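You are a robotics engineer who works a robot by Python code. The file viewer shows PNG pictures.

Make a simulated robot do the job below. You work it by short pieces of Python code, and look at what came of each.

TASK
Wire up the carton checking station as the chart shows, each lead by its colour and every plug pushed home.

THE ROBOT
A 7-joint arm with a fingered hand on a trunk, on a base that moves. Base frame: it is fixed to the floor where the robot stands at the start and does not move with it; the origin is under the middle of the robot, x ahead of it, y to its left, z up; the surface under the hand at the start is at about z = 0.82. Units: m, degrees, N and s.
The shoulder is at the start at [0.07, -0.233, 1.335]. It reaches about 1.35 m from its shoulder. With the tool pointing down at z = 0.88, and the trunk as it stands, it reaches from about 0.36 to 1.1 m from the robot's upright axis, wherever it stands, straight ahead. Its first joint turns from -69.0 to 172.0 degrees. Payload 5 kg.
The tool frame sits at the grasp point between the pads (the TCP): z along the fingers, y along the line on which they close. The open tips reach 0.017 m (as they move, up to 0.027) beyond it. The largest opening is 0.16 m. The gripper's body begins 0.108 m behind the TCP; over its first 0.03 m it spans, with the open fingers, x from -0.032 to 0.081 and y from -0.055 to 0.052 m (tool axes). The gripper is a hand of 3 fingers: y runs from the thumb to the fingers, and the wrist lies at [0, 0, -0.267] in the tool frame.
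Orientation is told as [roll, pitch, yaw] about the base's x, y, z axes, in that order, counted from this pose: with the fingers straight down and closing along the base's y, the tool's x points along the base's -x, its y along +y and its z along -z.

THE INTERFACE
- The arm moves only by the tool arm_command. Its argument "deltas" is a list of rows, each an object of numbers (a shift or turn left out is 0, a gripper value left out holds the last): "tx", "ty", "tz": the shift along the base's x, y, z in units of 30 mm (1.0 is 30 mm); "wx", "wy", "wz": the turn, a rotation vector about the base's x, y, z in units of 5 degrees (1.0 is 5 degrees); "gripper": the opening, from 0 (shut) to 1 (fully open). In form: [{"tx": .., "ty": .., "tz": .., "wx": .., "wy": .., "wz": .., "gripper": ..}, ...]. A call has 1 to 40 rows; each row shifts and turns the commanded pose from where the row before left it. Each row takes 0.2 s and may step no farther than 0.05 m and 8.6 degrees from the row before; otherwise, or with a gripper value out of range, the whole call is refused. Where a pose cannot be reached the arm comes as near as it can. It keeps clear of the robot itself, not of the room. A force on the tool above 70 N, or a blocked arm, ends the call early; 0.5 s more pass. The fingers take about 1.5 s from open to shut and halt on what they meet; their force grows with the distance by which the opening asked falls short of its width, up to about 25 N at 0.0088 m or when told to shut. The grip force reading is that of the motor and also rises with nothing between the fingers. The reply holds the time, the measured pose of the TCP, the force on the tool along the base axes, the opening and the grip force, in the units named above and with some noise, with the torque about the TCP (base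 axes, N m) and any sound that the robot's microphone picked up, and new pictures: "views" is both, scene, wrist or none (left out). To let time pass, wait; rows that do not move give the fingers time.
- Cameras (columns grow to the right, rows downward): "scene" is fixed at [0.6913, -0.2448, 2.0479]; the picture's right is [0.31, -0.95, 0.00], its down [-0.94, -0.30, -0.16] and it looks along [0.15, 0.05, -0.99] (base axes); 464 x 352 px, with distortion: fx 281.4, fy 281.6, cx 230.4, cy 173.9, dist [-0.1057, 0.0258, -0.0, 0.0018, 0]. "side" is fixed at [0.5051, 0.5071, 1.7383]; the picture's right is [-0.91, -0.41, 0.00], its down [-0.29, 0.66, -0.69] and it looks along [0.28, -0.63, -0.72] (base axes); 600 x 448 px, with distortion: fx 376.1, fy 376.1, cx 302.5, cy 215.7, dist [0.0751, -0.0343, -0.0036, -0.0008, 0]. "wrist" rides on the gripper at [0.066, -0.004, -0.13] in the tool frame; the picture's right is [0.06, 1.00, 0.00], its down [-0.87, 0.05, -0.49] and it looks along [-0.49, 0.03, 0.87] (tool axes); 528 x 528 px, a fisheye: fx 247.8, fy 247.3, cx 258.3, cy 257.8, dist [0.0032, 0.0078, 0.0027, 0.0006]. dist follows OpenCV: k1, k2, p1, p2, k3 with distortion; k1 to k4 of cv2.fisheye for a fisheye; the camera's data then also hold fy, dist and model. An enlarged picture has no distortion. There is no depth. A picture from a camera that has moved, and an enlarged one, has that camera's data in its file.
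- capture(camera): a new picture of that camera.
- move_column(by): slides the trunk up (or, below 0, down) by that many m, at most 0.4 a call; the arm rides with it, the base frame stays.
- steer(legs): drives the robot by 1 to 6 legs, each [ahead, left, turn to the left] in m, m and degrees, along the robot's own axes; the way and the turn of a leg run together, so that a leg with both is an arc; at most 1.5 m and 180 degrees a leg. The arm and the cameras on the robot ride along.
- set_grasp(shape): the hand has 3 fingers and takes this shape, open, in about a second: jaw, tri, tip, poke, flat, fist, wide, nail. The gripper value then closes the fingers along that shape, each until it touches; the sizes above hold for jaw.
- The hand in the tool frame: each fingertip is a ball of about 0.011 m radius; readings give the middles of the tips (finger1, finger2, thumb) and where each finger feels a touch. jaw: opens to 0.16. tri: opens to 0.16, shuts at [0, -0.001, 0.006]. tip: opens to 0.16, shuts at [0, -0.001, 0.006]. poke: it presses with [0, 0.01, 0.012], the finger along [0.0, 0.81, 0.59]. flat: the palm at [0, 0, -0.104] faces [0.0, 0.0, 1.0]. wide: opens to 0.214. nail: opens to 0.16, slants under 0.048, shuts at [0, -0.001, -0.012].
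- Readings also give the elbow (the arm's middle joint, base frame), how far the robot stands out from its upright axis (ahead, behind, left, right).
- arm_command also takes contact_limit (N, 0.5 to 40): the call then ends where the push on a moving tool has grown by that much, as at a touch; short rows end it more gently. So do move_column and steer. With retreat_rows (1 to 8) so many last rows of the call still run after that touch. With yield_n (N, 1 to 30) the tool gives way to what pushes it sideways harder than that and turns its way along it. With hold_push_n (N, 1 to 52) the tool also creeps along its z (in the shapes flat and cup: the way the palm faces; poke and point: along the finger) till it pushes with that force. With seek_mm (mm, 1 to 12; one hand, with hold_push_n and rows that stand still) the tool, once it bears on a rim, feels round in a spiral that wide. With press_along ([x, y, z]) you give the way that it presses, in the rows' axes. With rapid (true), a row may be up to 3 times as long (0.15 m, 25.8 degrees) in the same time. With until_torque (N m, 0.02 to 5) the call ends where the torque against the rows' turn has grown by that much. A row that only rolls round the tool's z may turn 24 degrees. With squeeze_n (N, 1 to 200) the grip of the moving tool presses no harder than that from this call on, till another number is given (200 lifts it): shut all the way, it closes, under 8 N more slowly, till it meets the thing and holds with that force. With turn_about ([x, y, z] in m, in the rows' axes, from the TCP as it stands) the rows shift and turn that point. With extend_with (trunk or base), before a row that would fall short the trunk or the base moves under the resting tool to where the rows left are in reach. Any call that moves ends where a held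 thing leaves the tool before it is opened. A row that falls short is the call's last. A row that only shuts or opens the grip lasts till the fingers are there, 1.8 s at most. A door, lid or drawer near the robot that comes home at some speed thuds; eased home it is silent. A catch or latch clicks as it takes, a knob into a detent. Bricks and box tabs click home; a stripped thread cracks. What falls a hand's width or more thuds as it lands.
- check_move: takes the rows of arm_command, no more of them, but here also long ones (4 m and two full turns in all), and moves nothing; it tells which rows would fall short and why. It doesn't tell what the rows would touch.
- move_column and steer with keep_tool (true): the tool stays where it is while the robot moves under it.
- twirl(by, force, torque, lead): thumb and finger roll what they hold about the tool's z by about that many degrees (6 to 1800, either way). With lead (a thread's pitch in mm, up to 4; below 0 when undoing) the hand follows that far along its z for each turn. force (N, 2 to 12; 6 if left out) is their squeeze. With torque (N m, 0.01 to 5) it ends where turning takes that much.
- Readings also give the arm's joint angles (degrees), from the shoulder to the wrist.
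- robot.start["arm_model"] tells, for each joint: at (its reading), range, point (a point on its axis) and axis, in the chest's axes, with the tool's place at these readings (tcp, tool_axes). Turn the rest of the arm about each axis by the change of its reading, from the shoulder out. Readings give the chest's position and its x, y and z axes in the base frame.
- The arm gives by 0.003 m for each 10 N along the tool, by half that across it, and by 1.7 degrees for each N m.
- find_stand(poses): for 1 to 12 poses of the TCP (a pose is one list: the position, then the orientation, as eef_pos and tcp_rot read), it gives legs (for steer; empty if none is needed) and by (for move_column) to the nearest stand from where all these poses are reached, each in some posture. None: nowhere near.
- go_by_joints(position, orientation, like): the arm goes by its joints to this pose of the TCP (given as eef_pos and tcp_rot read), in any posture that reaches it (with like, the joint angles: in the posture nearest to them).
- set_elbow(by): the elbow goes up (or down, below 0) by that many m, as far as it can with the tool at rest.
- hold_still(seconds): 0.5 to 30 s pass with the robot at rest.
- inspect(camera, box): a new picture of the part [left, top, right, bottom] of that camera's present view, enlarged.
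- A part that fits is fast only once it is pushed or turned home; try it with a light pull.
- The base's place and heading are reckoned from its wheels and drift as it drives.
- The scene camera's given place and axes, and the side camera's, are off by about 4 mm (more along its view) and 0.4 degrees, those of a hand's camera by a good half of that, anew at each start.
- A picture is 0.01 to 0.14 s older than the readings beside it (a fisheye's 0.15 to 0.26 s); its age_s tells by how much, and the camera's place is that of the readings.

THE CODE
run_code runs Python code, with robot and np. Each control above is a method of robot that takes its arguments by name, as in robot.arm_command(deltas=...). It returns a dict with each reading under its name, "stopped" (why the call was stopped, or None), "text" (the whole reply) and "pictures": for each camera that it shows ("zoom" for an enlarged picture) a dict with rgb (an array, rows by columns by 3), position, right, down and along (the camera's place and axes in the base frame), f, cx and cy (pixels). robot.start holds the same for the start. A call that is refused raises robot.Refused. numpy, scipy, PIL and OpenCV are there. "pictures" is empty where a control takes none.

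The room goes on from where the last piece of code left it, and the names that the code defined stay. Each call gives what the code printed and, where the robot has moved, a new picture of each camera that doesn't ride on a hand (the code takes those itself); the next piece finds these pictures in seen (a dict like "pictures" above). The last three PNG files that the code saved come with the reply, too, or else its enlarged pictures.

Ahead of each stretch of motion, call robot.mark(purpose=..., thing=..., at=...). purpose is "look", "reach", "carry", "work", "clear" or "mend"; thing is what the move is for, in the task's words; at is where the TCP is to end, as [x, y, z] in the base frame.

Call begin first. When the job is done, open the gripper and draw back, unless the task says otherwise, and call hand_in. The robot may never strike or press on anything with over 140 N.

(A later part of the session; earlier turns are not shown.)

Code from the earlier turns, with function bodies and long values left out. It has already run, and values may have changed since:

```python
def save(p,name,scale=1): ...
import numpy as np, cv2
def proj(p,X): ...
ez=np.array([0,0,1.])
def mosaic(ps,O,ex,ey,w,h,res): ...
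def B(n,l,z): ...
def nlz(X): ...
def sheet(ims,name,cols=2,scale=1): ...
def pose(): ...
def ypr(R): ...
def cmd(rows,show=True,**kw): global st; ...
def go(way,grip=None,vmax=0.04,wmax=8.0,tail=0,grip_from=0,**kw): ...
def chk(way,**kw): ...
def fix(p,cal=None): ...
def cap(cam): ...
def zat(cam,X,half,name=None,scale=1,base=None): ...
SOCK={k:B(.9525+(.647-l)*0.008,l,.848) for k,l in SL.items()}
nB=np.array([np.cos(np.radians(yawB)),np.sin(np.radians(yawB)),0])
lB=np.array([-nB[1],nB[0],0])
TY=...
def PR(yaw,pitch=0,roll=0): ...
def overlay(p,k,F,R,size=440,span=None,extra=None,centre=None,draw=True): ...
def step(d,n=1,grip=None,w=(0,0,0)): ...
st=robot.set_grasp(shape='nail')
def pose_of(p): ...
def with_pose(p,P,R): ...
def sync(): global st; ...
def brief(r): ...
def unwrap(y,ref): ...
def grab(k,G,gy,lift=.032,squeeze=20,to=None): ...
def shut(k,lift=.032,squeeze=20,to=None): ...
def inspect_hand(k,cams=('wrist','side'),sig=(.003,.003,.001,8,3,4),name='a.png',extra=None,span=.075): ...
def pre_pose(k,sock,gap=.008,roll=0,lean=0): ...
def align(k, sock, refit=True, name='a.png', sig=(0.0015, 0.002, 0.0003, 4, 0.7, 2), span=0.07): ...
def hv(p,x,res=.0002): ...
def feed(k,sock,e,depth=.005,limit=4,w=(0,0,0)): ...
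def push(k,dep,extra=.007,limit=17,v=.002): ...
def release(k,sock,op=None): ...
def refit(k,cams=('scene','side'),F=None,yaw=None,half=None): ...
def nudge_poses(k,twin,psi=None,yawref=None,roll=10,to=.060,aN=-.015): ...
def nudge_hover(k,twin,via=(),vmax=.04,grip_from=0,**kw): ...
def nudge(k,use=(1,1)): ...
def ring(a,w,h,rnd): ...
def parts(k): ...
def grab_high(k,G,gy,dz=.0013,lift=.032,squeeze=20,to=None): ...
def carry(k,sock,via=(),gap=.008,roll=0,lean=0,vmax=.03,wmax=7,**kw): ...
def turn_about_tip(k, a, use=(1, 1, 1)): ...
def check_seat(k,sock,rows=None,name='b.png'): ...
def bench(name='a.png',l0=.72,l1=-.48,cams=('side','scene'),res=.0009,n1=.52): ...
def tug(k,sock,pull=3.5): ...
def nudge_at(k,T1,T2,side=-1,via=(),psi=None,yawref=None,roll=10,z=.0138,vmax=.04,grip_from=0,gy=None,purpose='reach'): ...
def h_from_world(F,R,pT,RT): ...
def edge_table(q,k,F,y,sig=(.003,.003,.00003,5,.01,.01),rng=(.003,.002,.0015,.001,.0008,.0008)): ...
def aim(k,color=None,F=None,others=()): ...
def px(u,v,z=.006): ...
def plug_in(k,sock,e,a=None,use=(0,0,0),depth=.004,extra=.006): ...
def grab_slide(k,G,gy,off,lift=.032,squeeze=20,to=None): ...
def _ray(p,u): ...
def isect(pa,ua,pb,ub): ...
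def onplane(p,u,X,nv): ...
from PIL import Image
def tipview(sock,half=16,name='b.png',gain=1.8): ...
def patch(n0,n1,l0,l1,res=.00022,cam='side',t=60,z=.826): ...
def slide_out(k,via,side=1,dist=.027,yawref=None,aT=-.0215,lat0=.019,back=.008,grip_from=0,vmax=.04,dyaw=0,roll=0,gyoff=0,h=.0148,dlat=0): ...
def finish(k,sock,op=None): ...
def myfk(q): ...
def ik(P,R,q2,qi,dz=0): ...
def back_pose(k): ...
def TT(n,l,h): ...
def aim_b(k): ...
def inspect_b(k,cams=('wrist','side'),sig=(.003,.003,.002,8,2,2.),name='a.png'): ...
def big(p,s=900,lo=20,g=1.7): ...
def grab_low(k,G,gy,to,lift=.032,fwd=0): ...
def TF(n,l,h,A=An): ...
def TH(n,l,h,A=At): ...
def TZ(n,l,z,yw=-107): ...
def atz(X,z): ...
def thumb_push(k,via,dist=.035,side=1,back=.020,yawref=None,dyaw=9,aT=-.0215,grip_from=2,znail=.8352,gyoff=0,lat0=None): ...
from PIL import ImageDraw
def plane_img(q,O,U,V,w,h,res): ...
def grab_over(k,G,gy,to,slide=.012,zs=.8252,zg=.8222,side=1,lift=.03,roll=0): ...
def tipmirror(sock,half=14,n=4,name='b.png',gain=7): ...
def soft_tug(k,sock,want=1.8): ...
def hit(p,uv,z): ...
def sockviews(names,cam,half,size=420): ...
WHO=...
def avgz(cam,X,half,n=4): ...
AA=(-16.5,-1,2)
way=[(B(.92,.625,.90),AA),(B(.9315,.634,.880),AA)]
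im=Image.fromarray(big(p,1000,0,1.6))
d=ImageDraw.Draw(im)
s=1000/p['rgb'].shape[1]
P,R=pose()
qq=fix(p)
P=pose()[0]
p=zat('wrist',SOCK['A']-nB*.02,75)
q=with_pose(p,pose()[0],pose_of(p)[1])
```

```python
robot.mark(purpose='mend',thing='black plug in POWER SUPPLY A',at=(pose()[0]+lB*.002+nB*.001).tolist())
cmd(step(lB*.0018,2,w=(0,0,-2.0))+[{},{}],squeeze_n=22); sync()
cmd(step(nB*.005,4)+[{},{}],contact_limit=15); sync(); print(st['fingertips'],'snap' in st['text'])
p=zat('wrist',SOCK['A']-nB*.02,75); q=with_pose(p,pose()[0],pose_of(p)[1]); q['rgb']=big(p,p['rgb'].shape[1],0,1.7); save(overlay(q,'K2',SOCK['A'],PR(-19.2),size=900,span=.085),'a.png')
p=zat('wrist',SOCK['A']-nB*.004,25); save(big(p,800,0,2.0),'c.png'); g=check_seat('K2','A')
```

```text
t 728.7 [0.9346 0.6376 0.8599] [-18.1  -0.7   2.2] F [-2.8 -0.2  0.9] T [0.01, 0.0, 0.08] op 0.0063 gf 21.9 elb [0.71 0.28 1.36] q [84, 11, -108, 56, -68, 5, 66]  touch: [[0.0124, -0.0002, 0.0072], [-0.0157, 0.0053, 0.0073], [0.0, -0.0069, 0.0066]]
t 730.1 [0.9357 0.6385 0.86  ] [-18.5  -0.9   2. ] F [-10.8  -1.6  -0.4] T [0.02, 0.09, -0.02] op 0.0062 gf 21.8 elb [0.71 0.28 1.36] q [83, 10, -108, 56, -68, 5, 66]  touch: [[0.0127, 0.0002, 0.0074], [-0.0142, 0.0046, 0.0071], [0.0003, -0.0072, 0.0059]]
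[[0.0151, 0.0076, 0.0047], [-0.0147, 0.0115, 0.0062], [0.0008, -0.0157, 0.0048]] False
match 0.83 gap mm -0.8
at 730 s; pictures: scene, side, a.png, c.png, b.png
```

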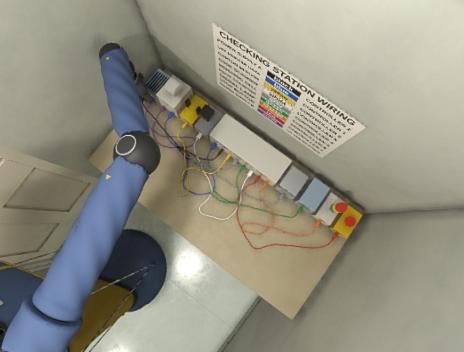

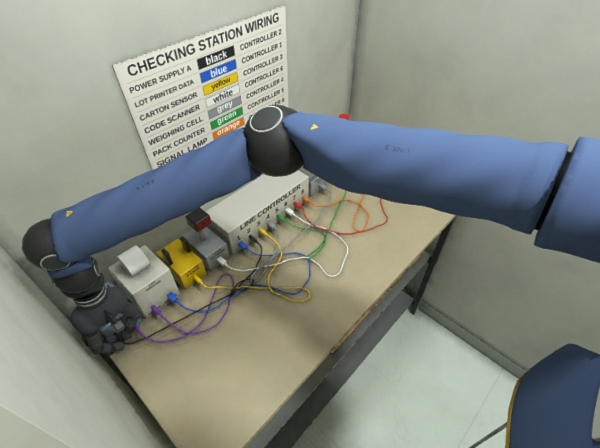

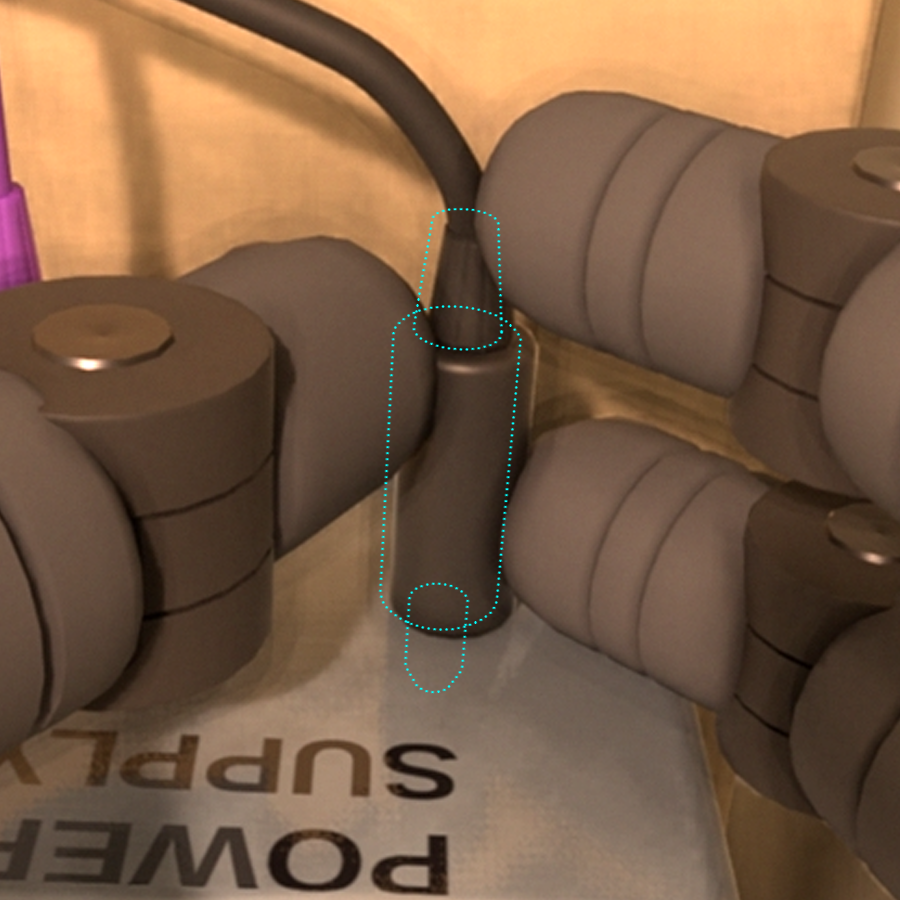

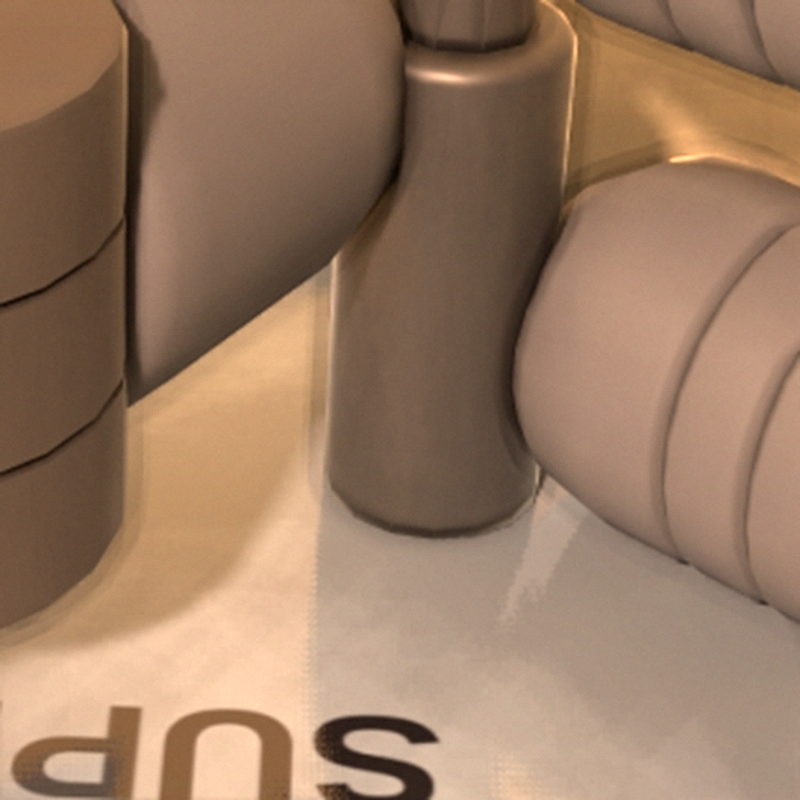

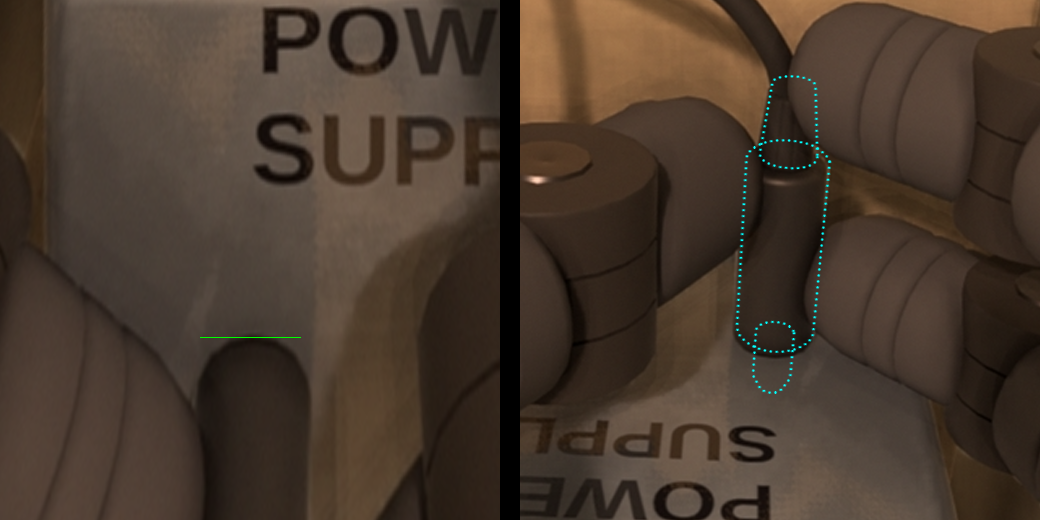

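```python
g,F=soft_tug('K2','A',want=2.0); print(g,F)
if g<.0002 and F>1.2:
    release('K2','A',op=.015); g=check_seat('K2','A',name='c.png')
    p=zat('wrist',SOCK['A']-nB*.02,75); q=with_pose(p,pose()[0],pose_of(p)[1]); q['rgb']=big(p,p['rgb'].shape[1],0,1.7); save(overlay(q,'K2',SOCK['A'],PR(-19.2),size=900,span=.085),'a.png')
```

```text
t 731.0 [0.9353 0.6383 0.86  ] [-18.4  -0.7   2.1] F [-6.3  0.2  0.2] T [0.04, 0.02, 0.03] op 0.0062 gf 22.4 elb [0.71 0.28 1.36] q [84, 10, -108, 56, -68, 5, 66]  touch: [[0.0119, 0.0021, 0.0071], [-0.0156, 0.0044, 0.0076], [0.0001, -0.0063, 0.0062]]
t 731.9 [0.9345 0.6375 0.8595] [-18.3  -0.9   2.1] F [0.6 1.6 0.3] T [-0.01, -0.05, 0.05] op 0.0063 gf 22.3 elb [0.71 0.28 1.36] q [84, 11, -108, 56, -68, 4, 66]  touch: [[0.012, 0.0011, 0.007], [-0.016, 0.004, 0.0079], [-0.0002, -0.0069, 0.0065]]
t 732.8 [0.9342 0.6375 0.8597] [-18.3  -0.9   2.1] F [ 4.3  1.9 -0.4] T [0.0, -0.03, 0.06] op 0.0063 gf 21.9 elb [0.71 0.27 1.36] q [84, 11, -108, 57, -68, 4, 66]  touch: [[0.0123, 0.0005, 0.008], [-0.0151, 0.0038, 0.0073], [-0.0013, -0.0073, 0.0065]]
match 0.84 gap mm -0.6
-0.0005674825172217882 4.310310947888113
t 734.6 [0.9352 0.6374 0.8594] [-18.4  -0.8   2.1] F [ 0.5  0.1 -0.2] T [-0.01, 0.04, -0.01] op 0.0157 gf 0.0 elb [0.71 0.28 1.36] q [84, 11, -108, 56, -68, 4, 66] 
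match 0.87 gap mm -0.6
at 735 s; pictures: scene, side, c.png, a.png
```

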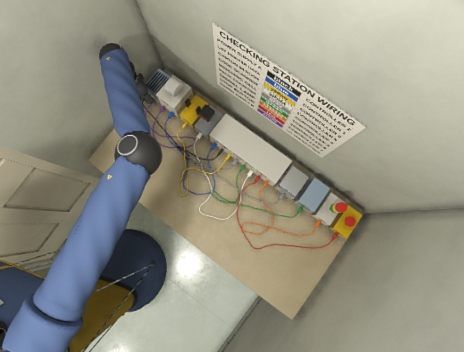

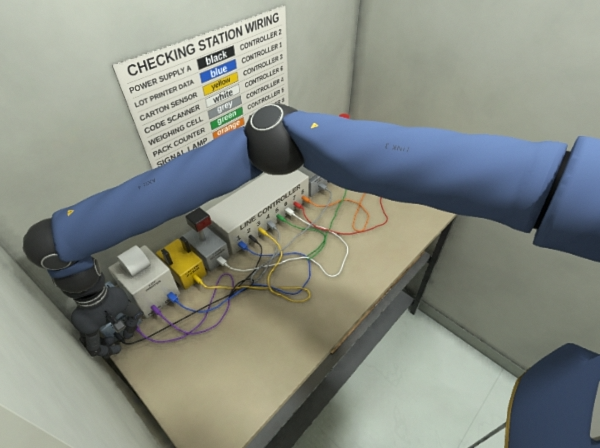

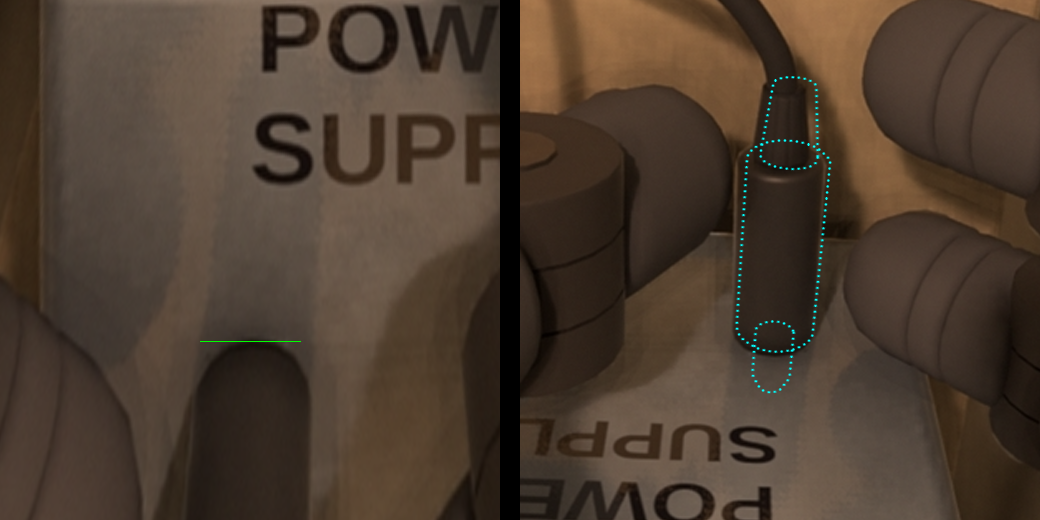

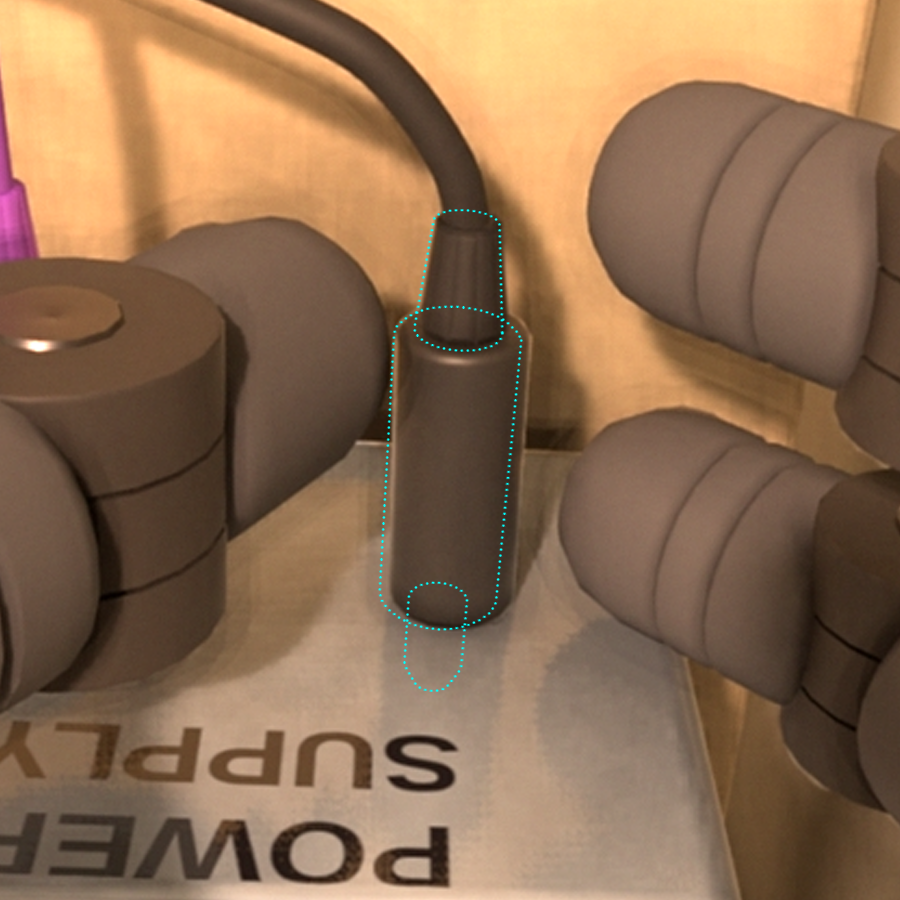

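```python
sync(); P,R=pose(); A0=tuple(ypr(R)); E=B(.66,.42,1.0)
robot.mark(purpose='clear',thing='wired station',at=E.tolist())
go([(P+ez*.028-nB*.001,A0),(B(.89,.59,.925),(-18,0,1))],vmax=.015)
way=[(B(.80,.52,.97),(-18,0,0)),(E,(-18,0,0))]; chk(way)
go(way,grip=.16,vmax=.03,tail=4)
names=['A','B','PP','PD','CS','SC','1','2','3','4','5','6','7','8','WC','PC','SL','SB']
def views(cam,h):
    out=[]
    for s in names:
        p=avgz(cam,SOCK[s]-nB*.014,h,2); p['rgb']=np.clip((p['rgb']/255.)**.8*300-15,0,255).astype(np.uint8)
        im=Image.fromarray(overlay(p,WHO[s],SOCK[s],PR(-19.2),size=330,span=.075)); ImageDraw.Draw(im).text((4,4),s,fill=(255,0,0)); out.append(np.array(im))
    return out
sheet(views('side',19),'a.png',cols=5); sheet(views('scene',12),'b.png',cols=5)
```

```text
t 736.6 [0.89   0.5894 0.9237] [-17.8   0.1   1.2] F [ 0.  -0.6 -0.1] T [-0.01, -0.05, -0.02] op 0.0158 gf 0.2 elb [0.73 0.2  1.42] q [89, 18, -108, 74, -71, 4, 74] 
9 rows; every row is in reach
t 739.9 [0.6608 0.4201 1.0024] [-18.4   0.2  -0.2] F [-0.1  0.1  0.3] T [0.02, -0.01, 0.0] op 0.1594 gf 0.0 elb [0.71 0.03 1.51] q [101, 36, -114, 122, -71, -2, 102]
at 740 s; pictures: scene, side, a.png, b.png
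```

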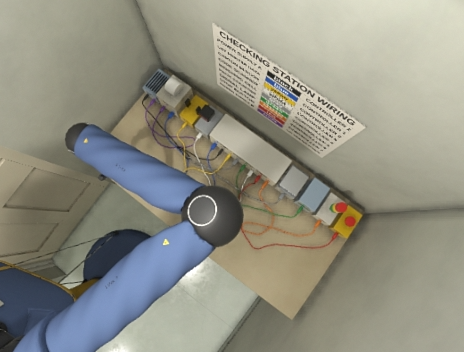

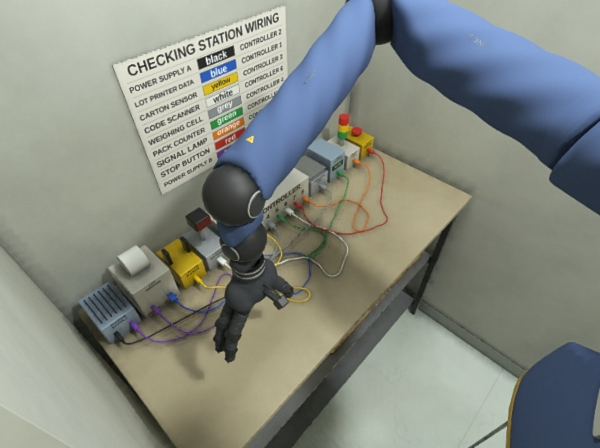

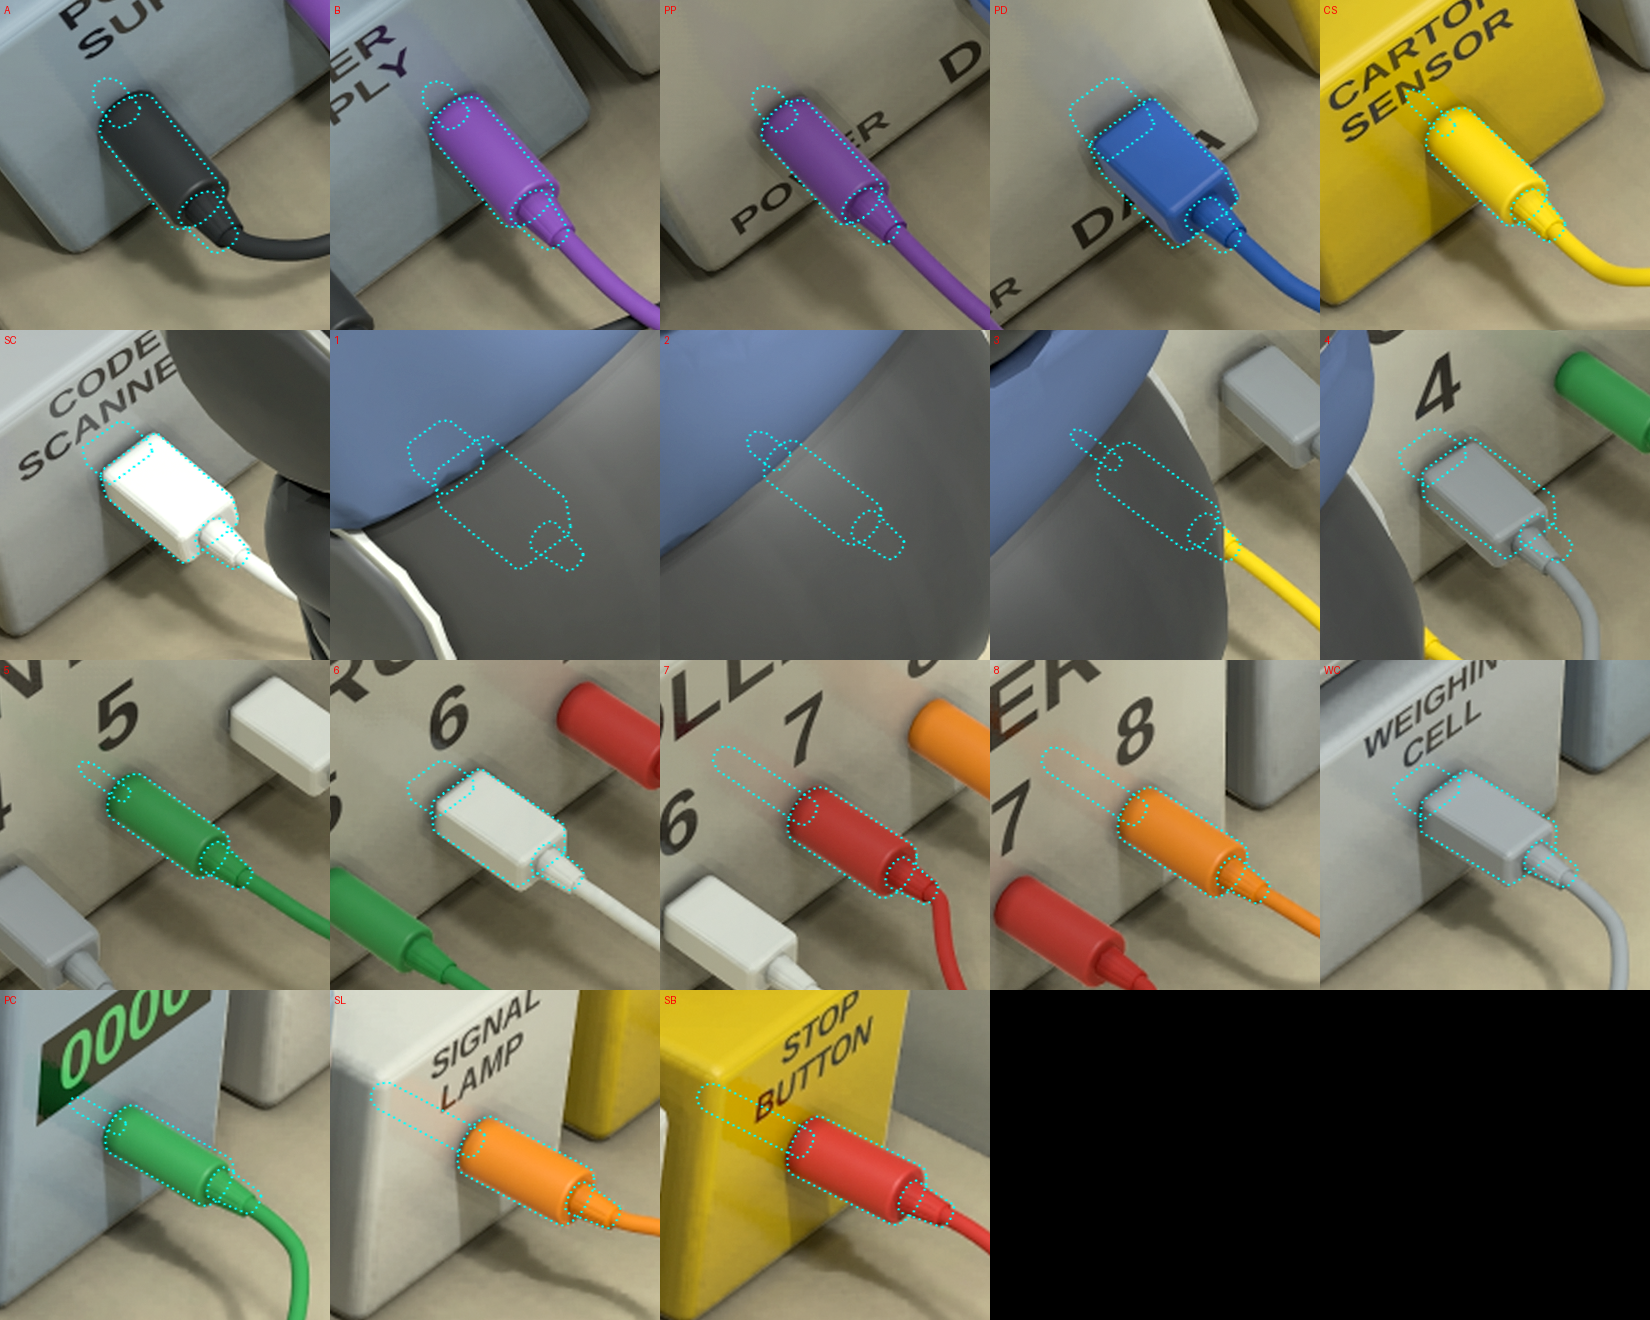

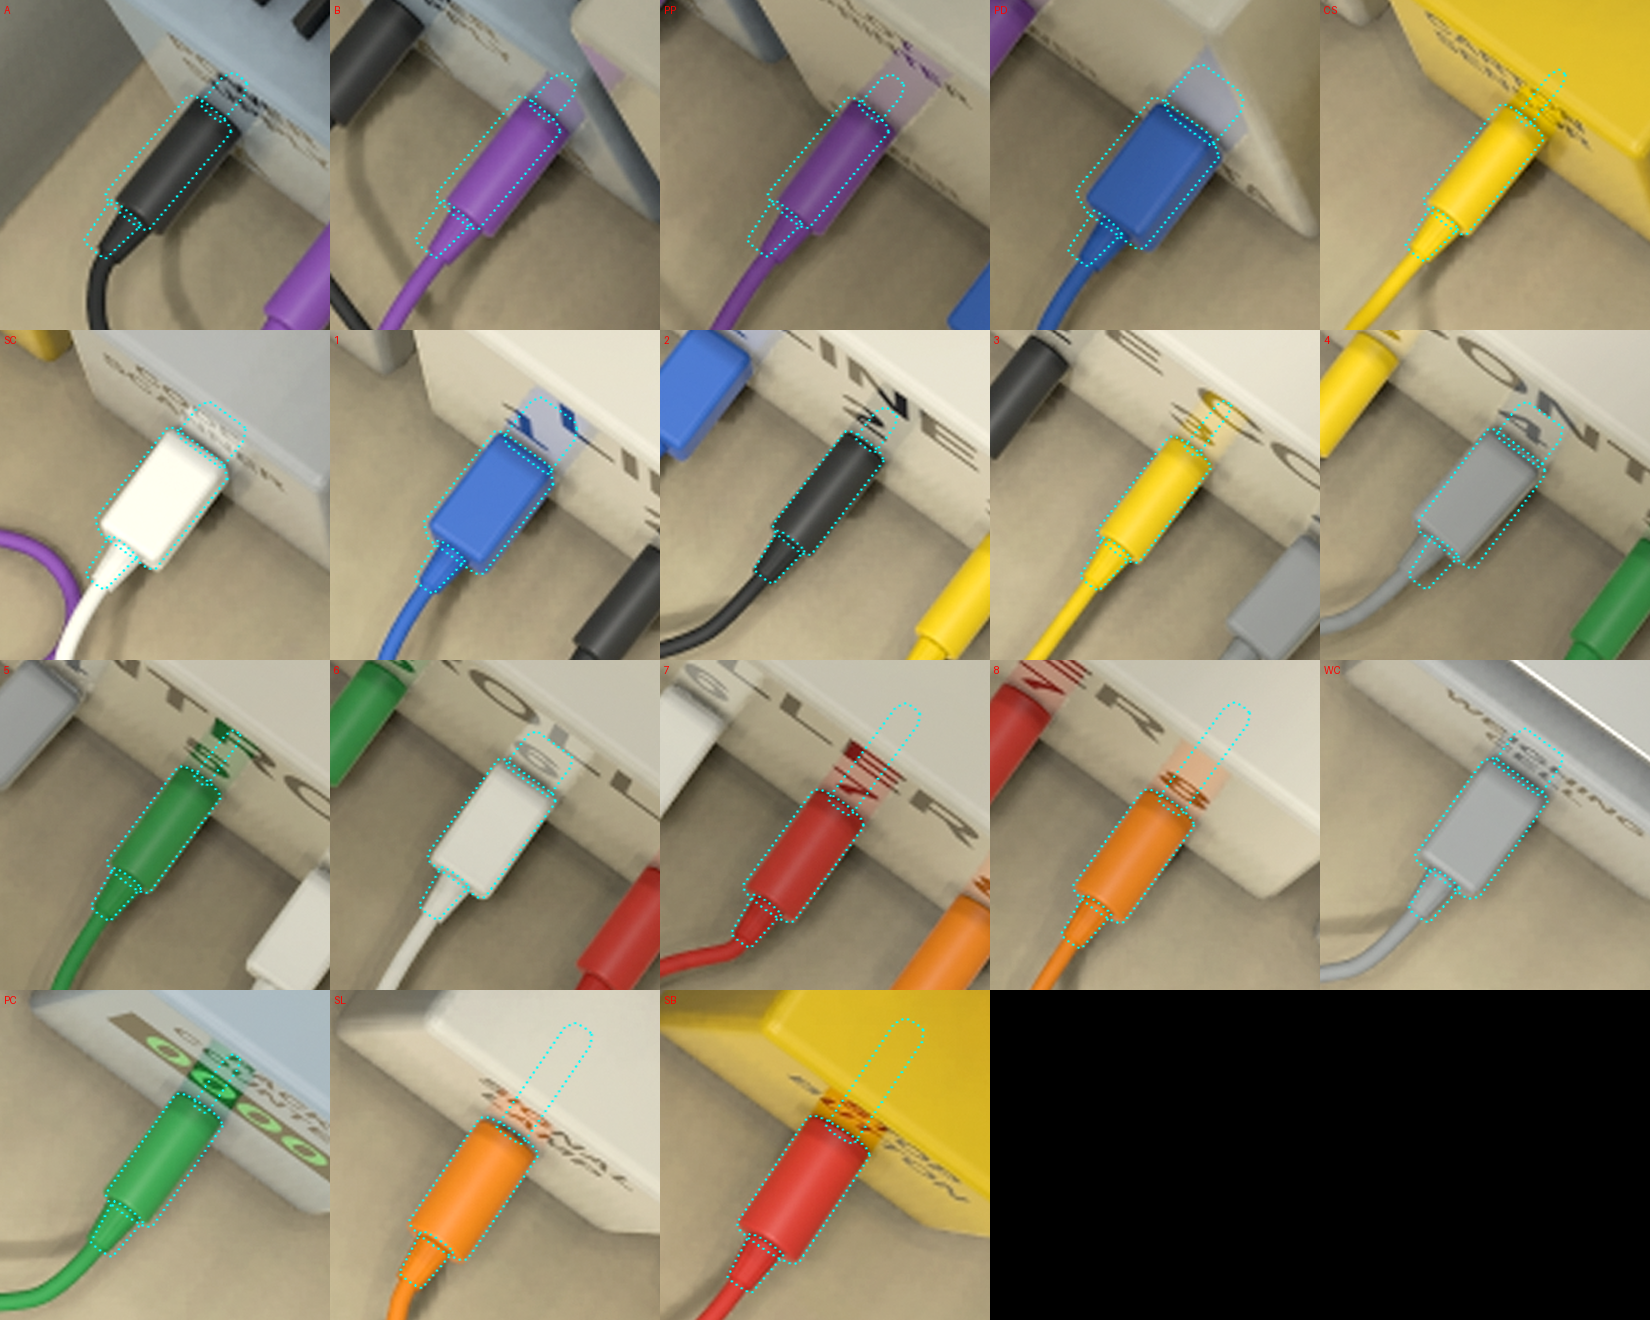

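```python
def topview(s,cam='scene',h=8,n=6,z=None):
    p=avgz(cam,SOCK[s]-nB*.012,h,n); q=fix(p); z=.8526+TY[WHO[s][0]]['h']/2 if z is None else z
    O=SOCK[s]+nB*.012+lB*.018; O[2]=z; img=np.array(mosaic([q],O,-lB,-nB,360,560,.0001)); img=np.clip((img/255.)**.8*310-20,0,255).astype(np.uint8)
    im=Image.fromarray(img); d=ImageDraw.Draw(im); d.text((4,4),s,fill=(255,0,0))
    for t in (0,.028): v=(.012+t)/.0001; d.line([(0,v),(60,v)],fill=(0,255,255)); d.line([(300,v),(360,v)],fill=(0,255,255))
    return np.array(im)
sheet([topview(s) for s in ('7','8','SL','SB','SC','4','6','WC')],'a.png',cols=4)
ims=[]
for s in ('8','SL','SB','4','6','WC'):
    p=avgz('side',SOCK[s]-nB*.008,12,6); p['rgb']=np.clip((p['rgb']/255.)**.8*310-20,0,255).astype(np.uint8); ims.append(np.array(Image.fromarray(p['rgb']).crop((200,124,400,324)).resize((520,520),Image.BICUBIC)))
sheet(ims,'b.png',cols=3)
```

```text
at 740 s; pictures: a.png, b.png
```

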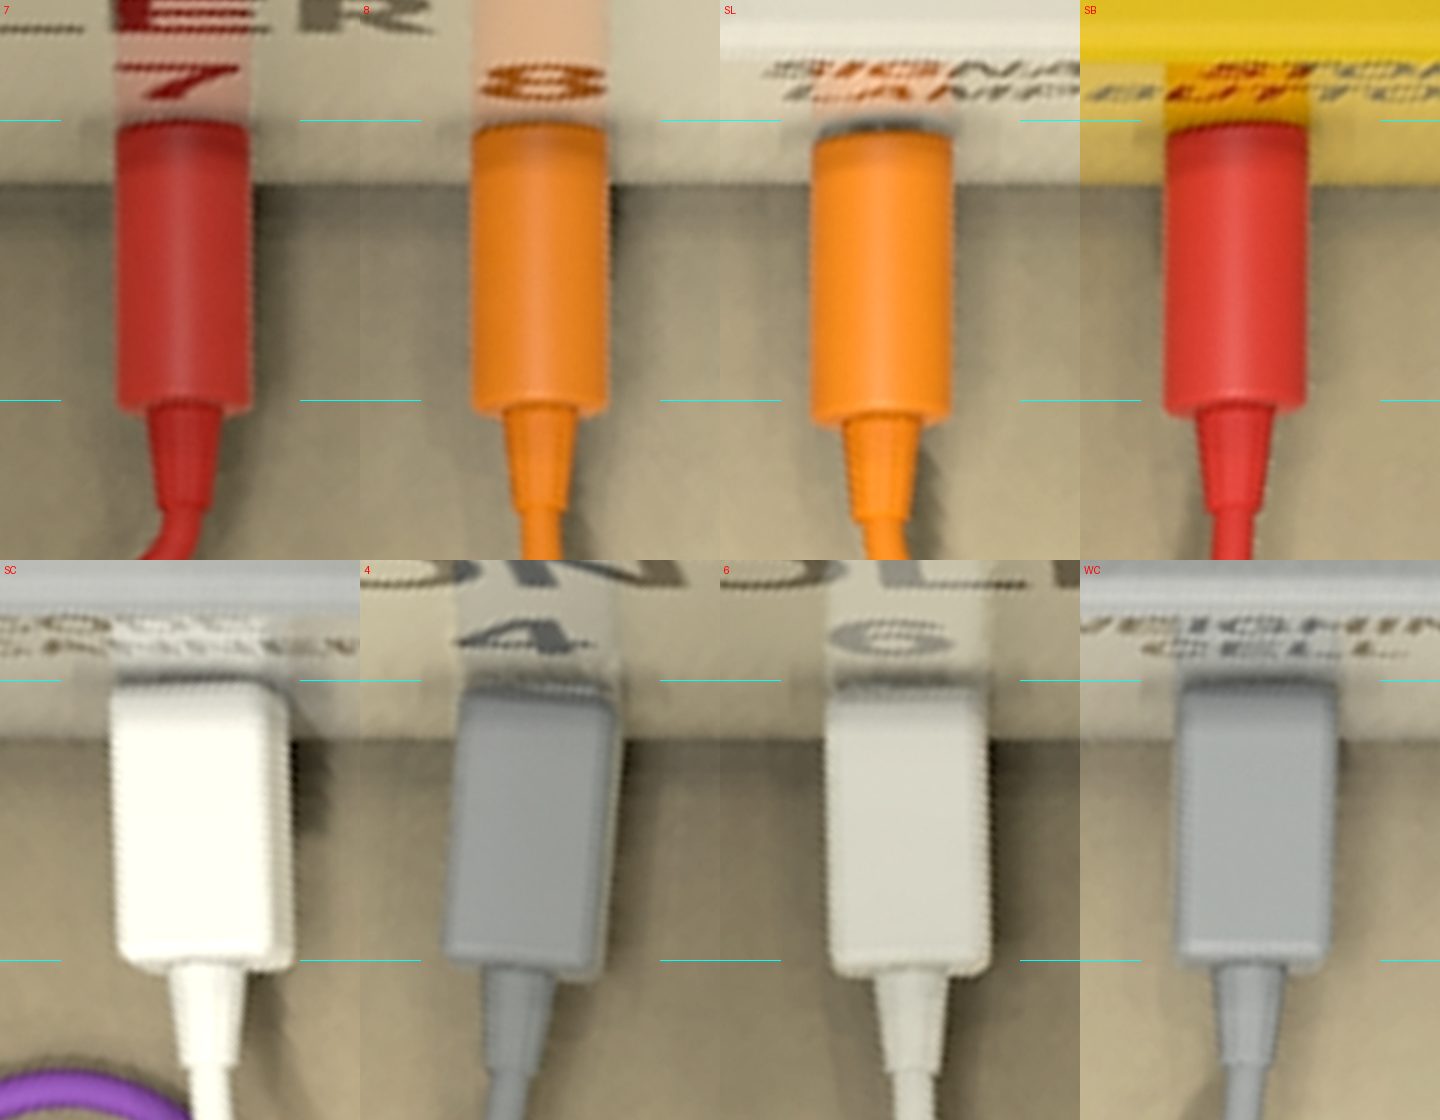

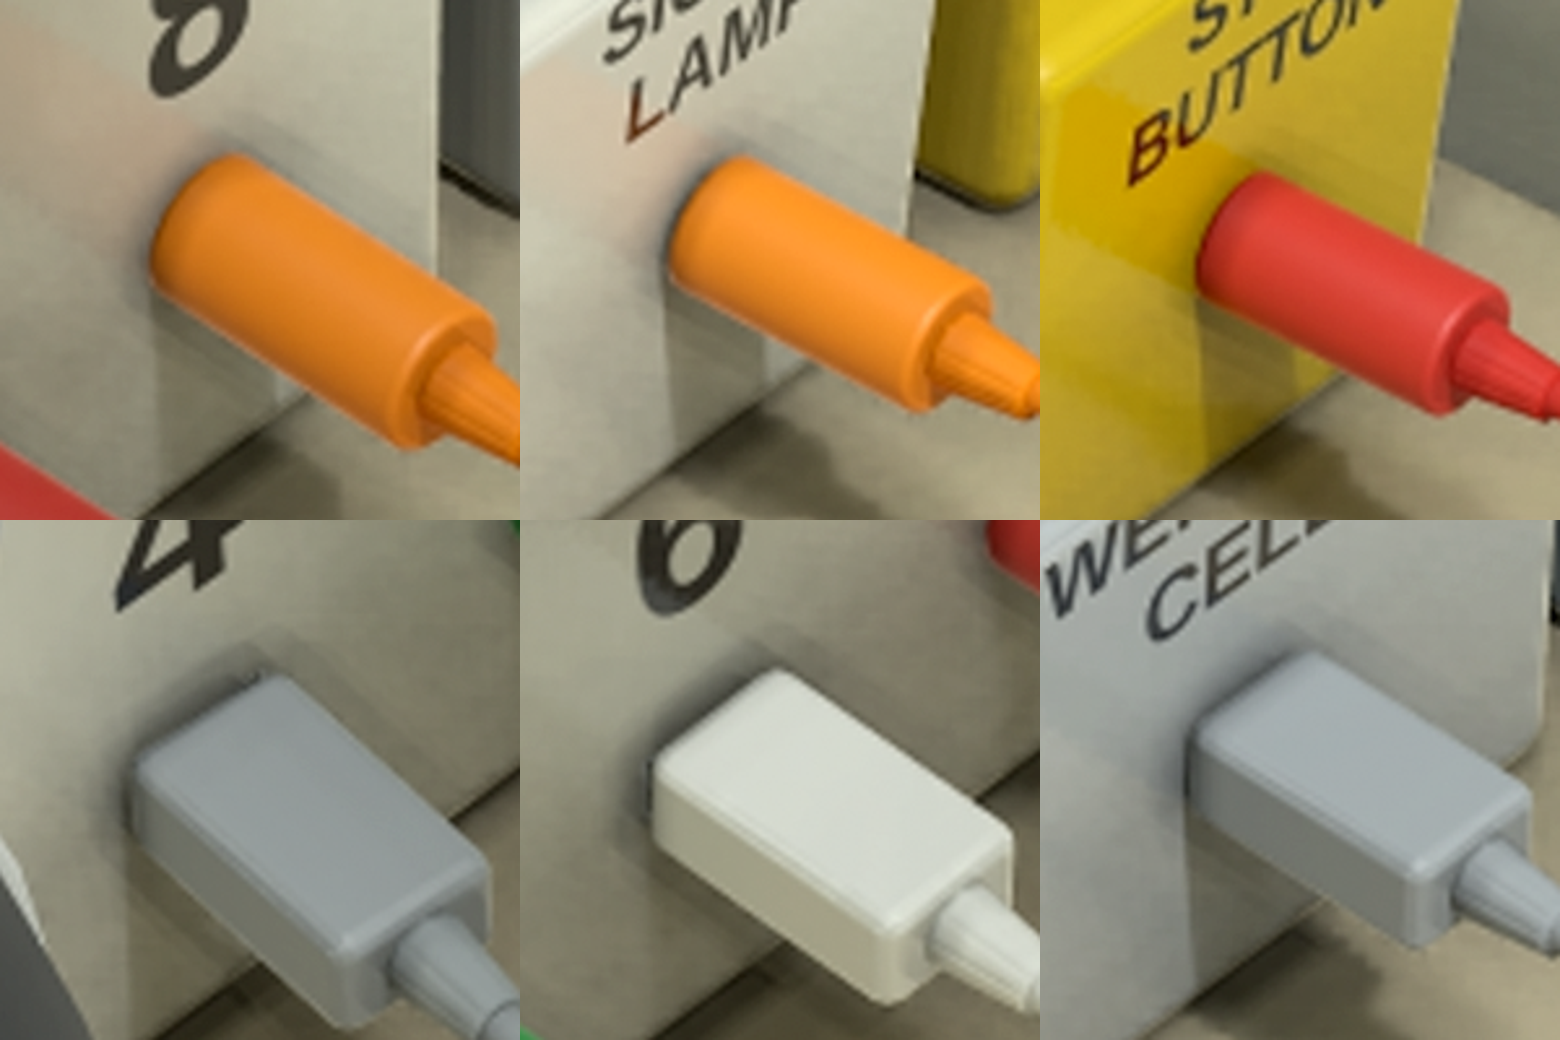

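```python
TV={s:topview(s,n=6) for s in names}
sheet([TV[s] for s in ('A','B','PP','2','CS','3','5','PC','PD','1')],'a.png',cols=5)
from scipy.ndimage import gaussian_filter1d as g1
for s in names:
    a=TV[s].astype(float); w=TY[WHO[s][0]]['w']*1e4
    # body width profile -> rear shoulder and relief end
    col=np.median(a[230:300,165:195].reshape(-1,3),0); ch=lambda x:x/(x.sum(-1,keepdims=True)+1)
    bg=np.median(a[440:500,20:60].reshape(-1,3),0)
    if WHO[s][0] in 'KGW': m=np.clip(((a-bg)@(col-bg))/((col-bg)@(col-bg)),0,1)
    else: m=np.clip(((ch(a)-ch(bg))@(ch(col)-ch(bg)))/((ch(col)-ch(bg))@(ch(col)-ch(bg))),0,1)
    wid=g1((m[:,60:300]>.55).sum(1).astype(float),2); d=np.gradient(wid); i=380+np.argmin(d[380:450]); j=490+np.argmin(d[490:545])
    print(s,WHO[s],'shoulder mm',round((i-120)/10,1),'relief end',round((j-120)/10,1))
```

```text
A K2 shoulder mm 28.4 relief end 38.5
B P2 shoulder mm 28.7 relief end 38.8
PP P1 shoulder mm 28.7 relief end 39.0
PD B2 shoulder mm 28.8 relief end 38.9
CS Y1 shoulder mm 28.5 relief end 38.6
SC W2 shoulder mm 28.4 relief end 38.5
1 B1 shoulder mm 29.1 relief end 38.7
2 K1 shoulder mm 29.3 relief end 39.6
3 Y2 shoulder mm 28.8 relief end 38.9
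4 G2 shoulder mm 28.7 relief end 39.2
5 N1 shoulder mm 28.7 relief end 38.8
6 W1 shoulder mm 28.5 relief end 39.0
7 R1 shoulder mm 29.3 relief end 39.1
8 O2 shoulder mm 29.5 relief end 39.3
WC G1 shoulder mm 27.9 relief end 38.4
PC N2 shoulder mm 28.8 relief end 39.0
SL O1 shoulder mm 30.4 relief end 40.2
SB R2 shoulder mm 29.4 relief end 39.2
at 740 s; pictures: a.png
```

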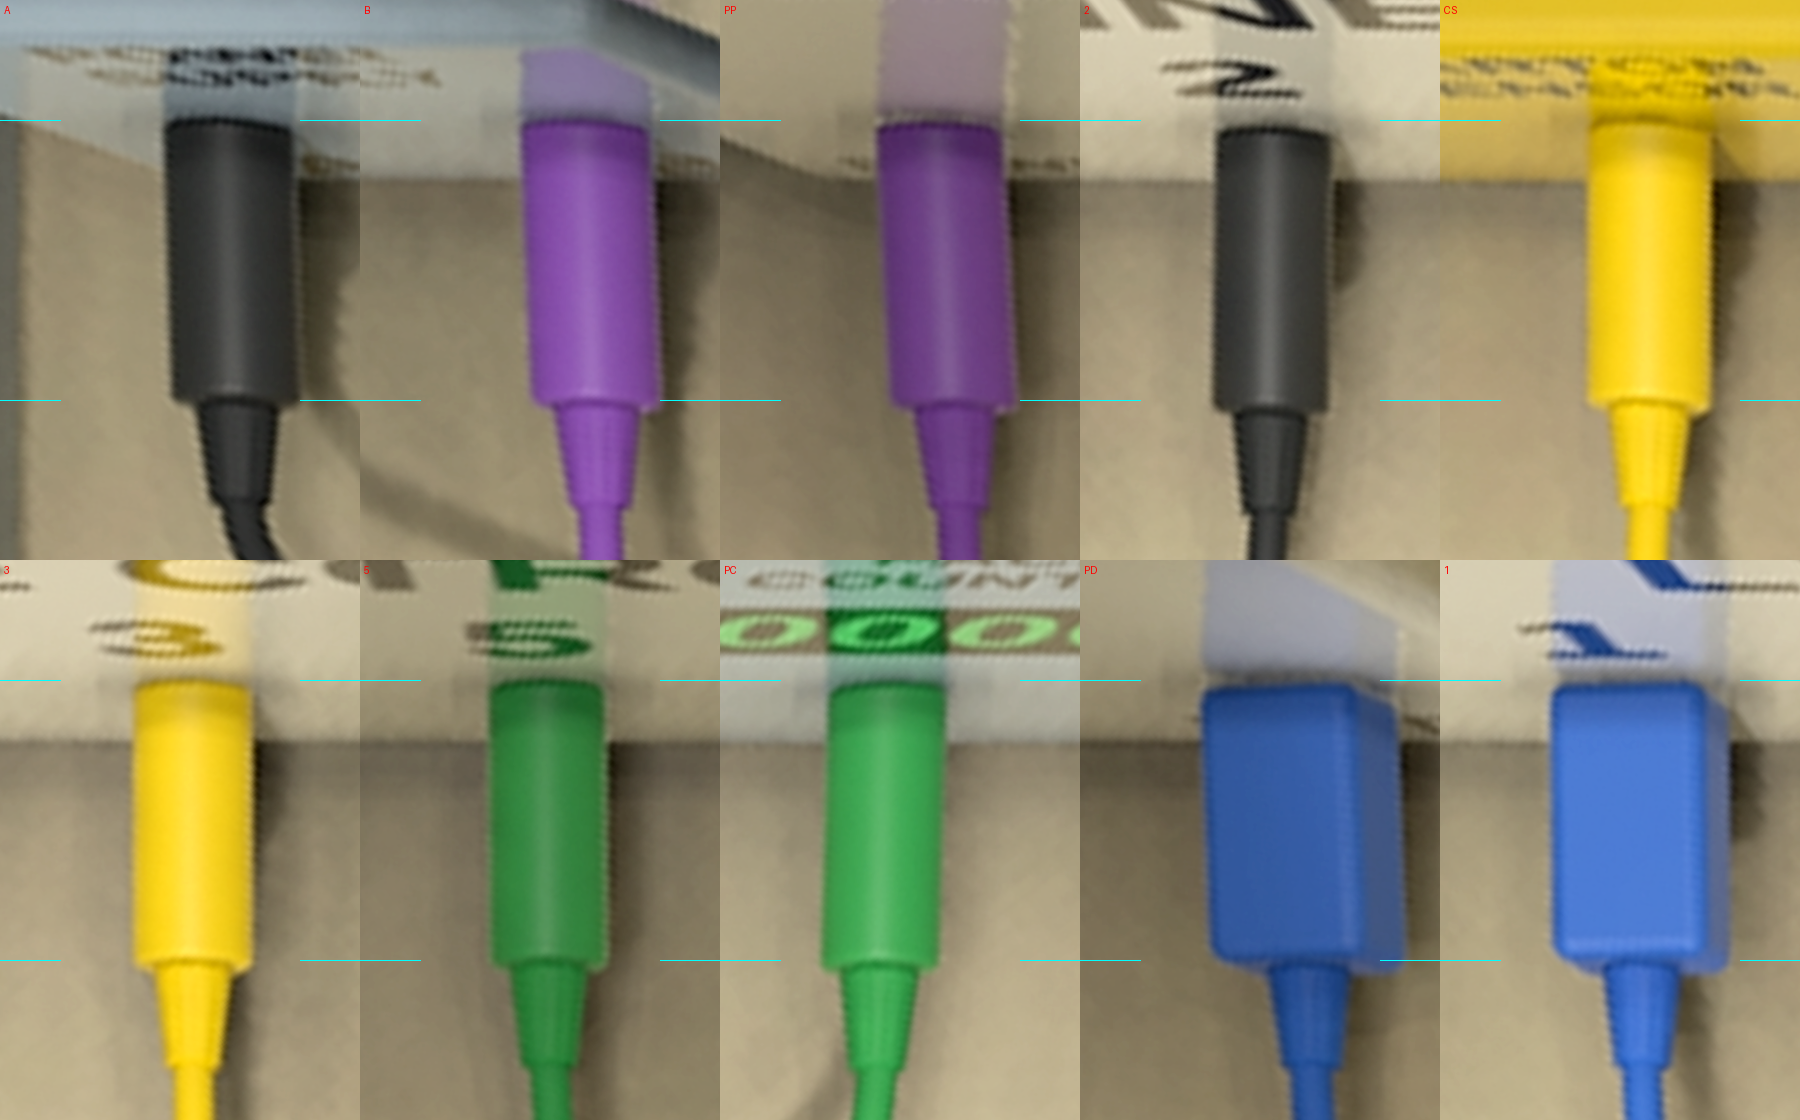

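```python
import inspect as _i
print(nlz(pose()[0]), ypr(pose()[1]), st.get('elbow'))
print(TY)
ims=[topview(s) for s in ['A','2','4','WC','6','SC','SL','8']]
row1=np.hstack(ims[:4]); row2=np.hstack(ims[4:])
Image.fromarray(np.vstack([row1,row2])).save('a.png')
p=cap('scene'); Image.fromarray(p['rgb']).resize((1392,1056),Image.LANCZOS).save('b.png')
p=cap('side'); Image.fromarray(p['rgb']).resize((1200,896),Image.LANCZOS).save('c.png')
```

```text
[0.6608 0.4201 1.0024] [-18.4   0.2  -0.2] [0.6779, -0.2074, 1.509]
{'O': {'w': 0.014, 'h': 0.014, 'pw': 0.00635, 'ph': 0.00635, 'pl': 0.028, 'rnd': 1}, 'N': {'w': 0.012, 'h': 0.012, 'pw': 0.0035, 'ph': 0.0035, 'pl': 0.014, 'rnd': 1}, 'K': {'w': 0.011, 'h': 0.011, 'pw': 0.0055, 'ph': 0.0055, 'pl': 0.0095, 'rnd': 1}, 'W': {'w': 0.016, 'h': 0.0095, 'pw': 0.012, 'ph': 0.0045, 'pl': 0.01, 'rnd': 0}, 'B': {'w': 0.016, 'h': 0.0125, 'pw': 0.012, 'ph': 0.0085, 'pl': 0.012, 'rnd': 0}, 'R': {'w': 0.014, 'h': 0.014, 'pw': 0.00635, 'ph': 0.00635, 'pl': 0.028, 'rnd': 1}, 'Y': {'w': 0.012, 'h': 0.012, 'pw': 0.0035, 'ph': 0.0035, 'pl': 0.014, 'rnd': 1}, 'P': {'w': 0.011, 'h': 0.011, 'pw': 0.0055, 'ph': 0.0055, 'pl': 0.0095, 'rnd': 1}, 'G': {'w': 0.016, 'h': 0.0095, 'pw': 0.012, 'ph': 0.0045, 'pl': 0.01, 'rnd': 0}}
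at 740 s; pictures: a.png, b.png, c.png
```

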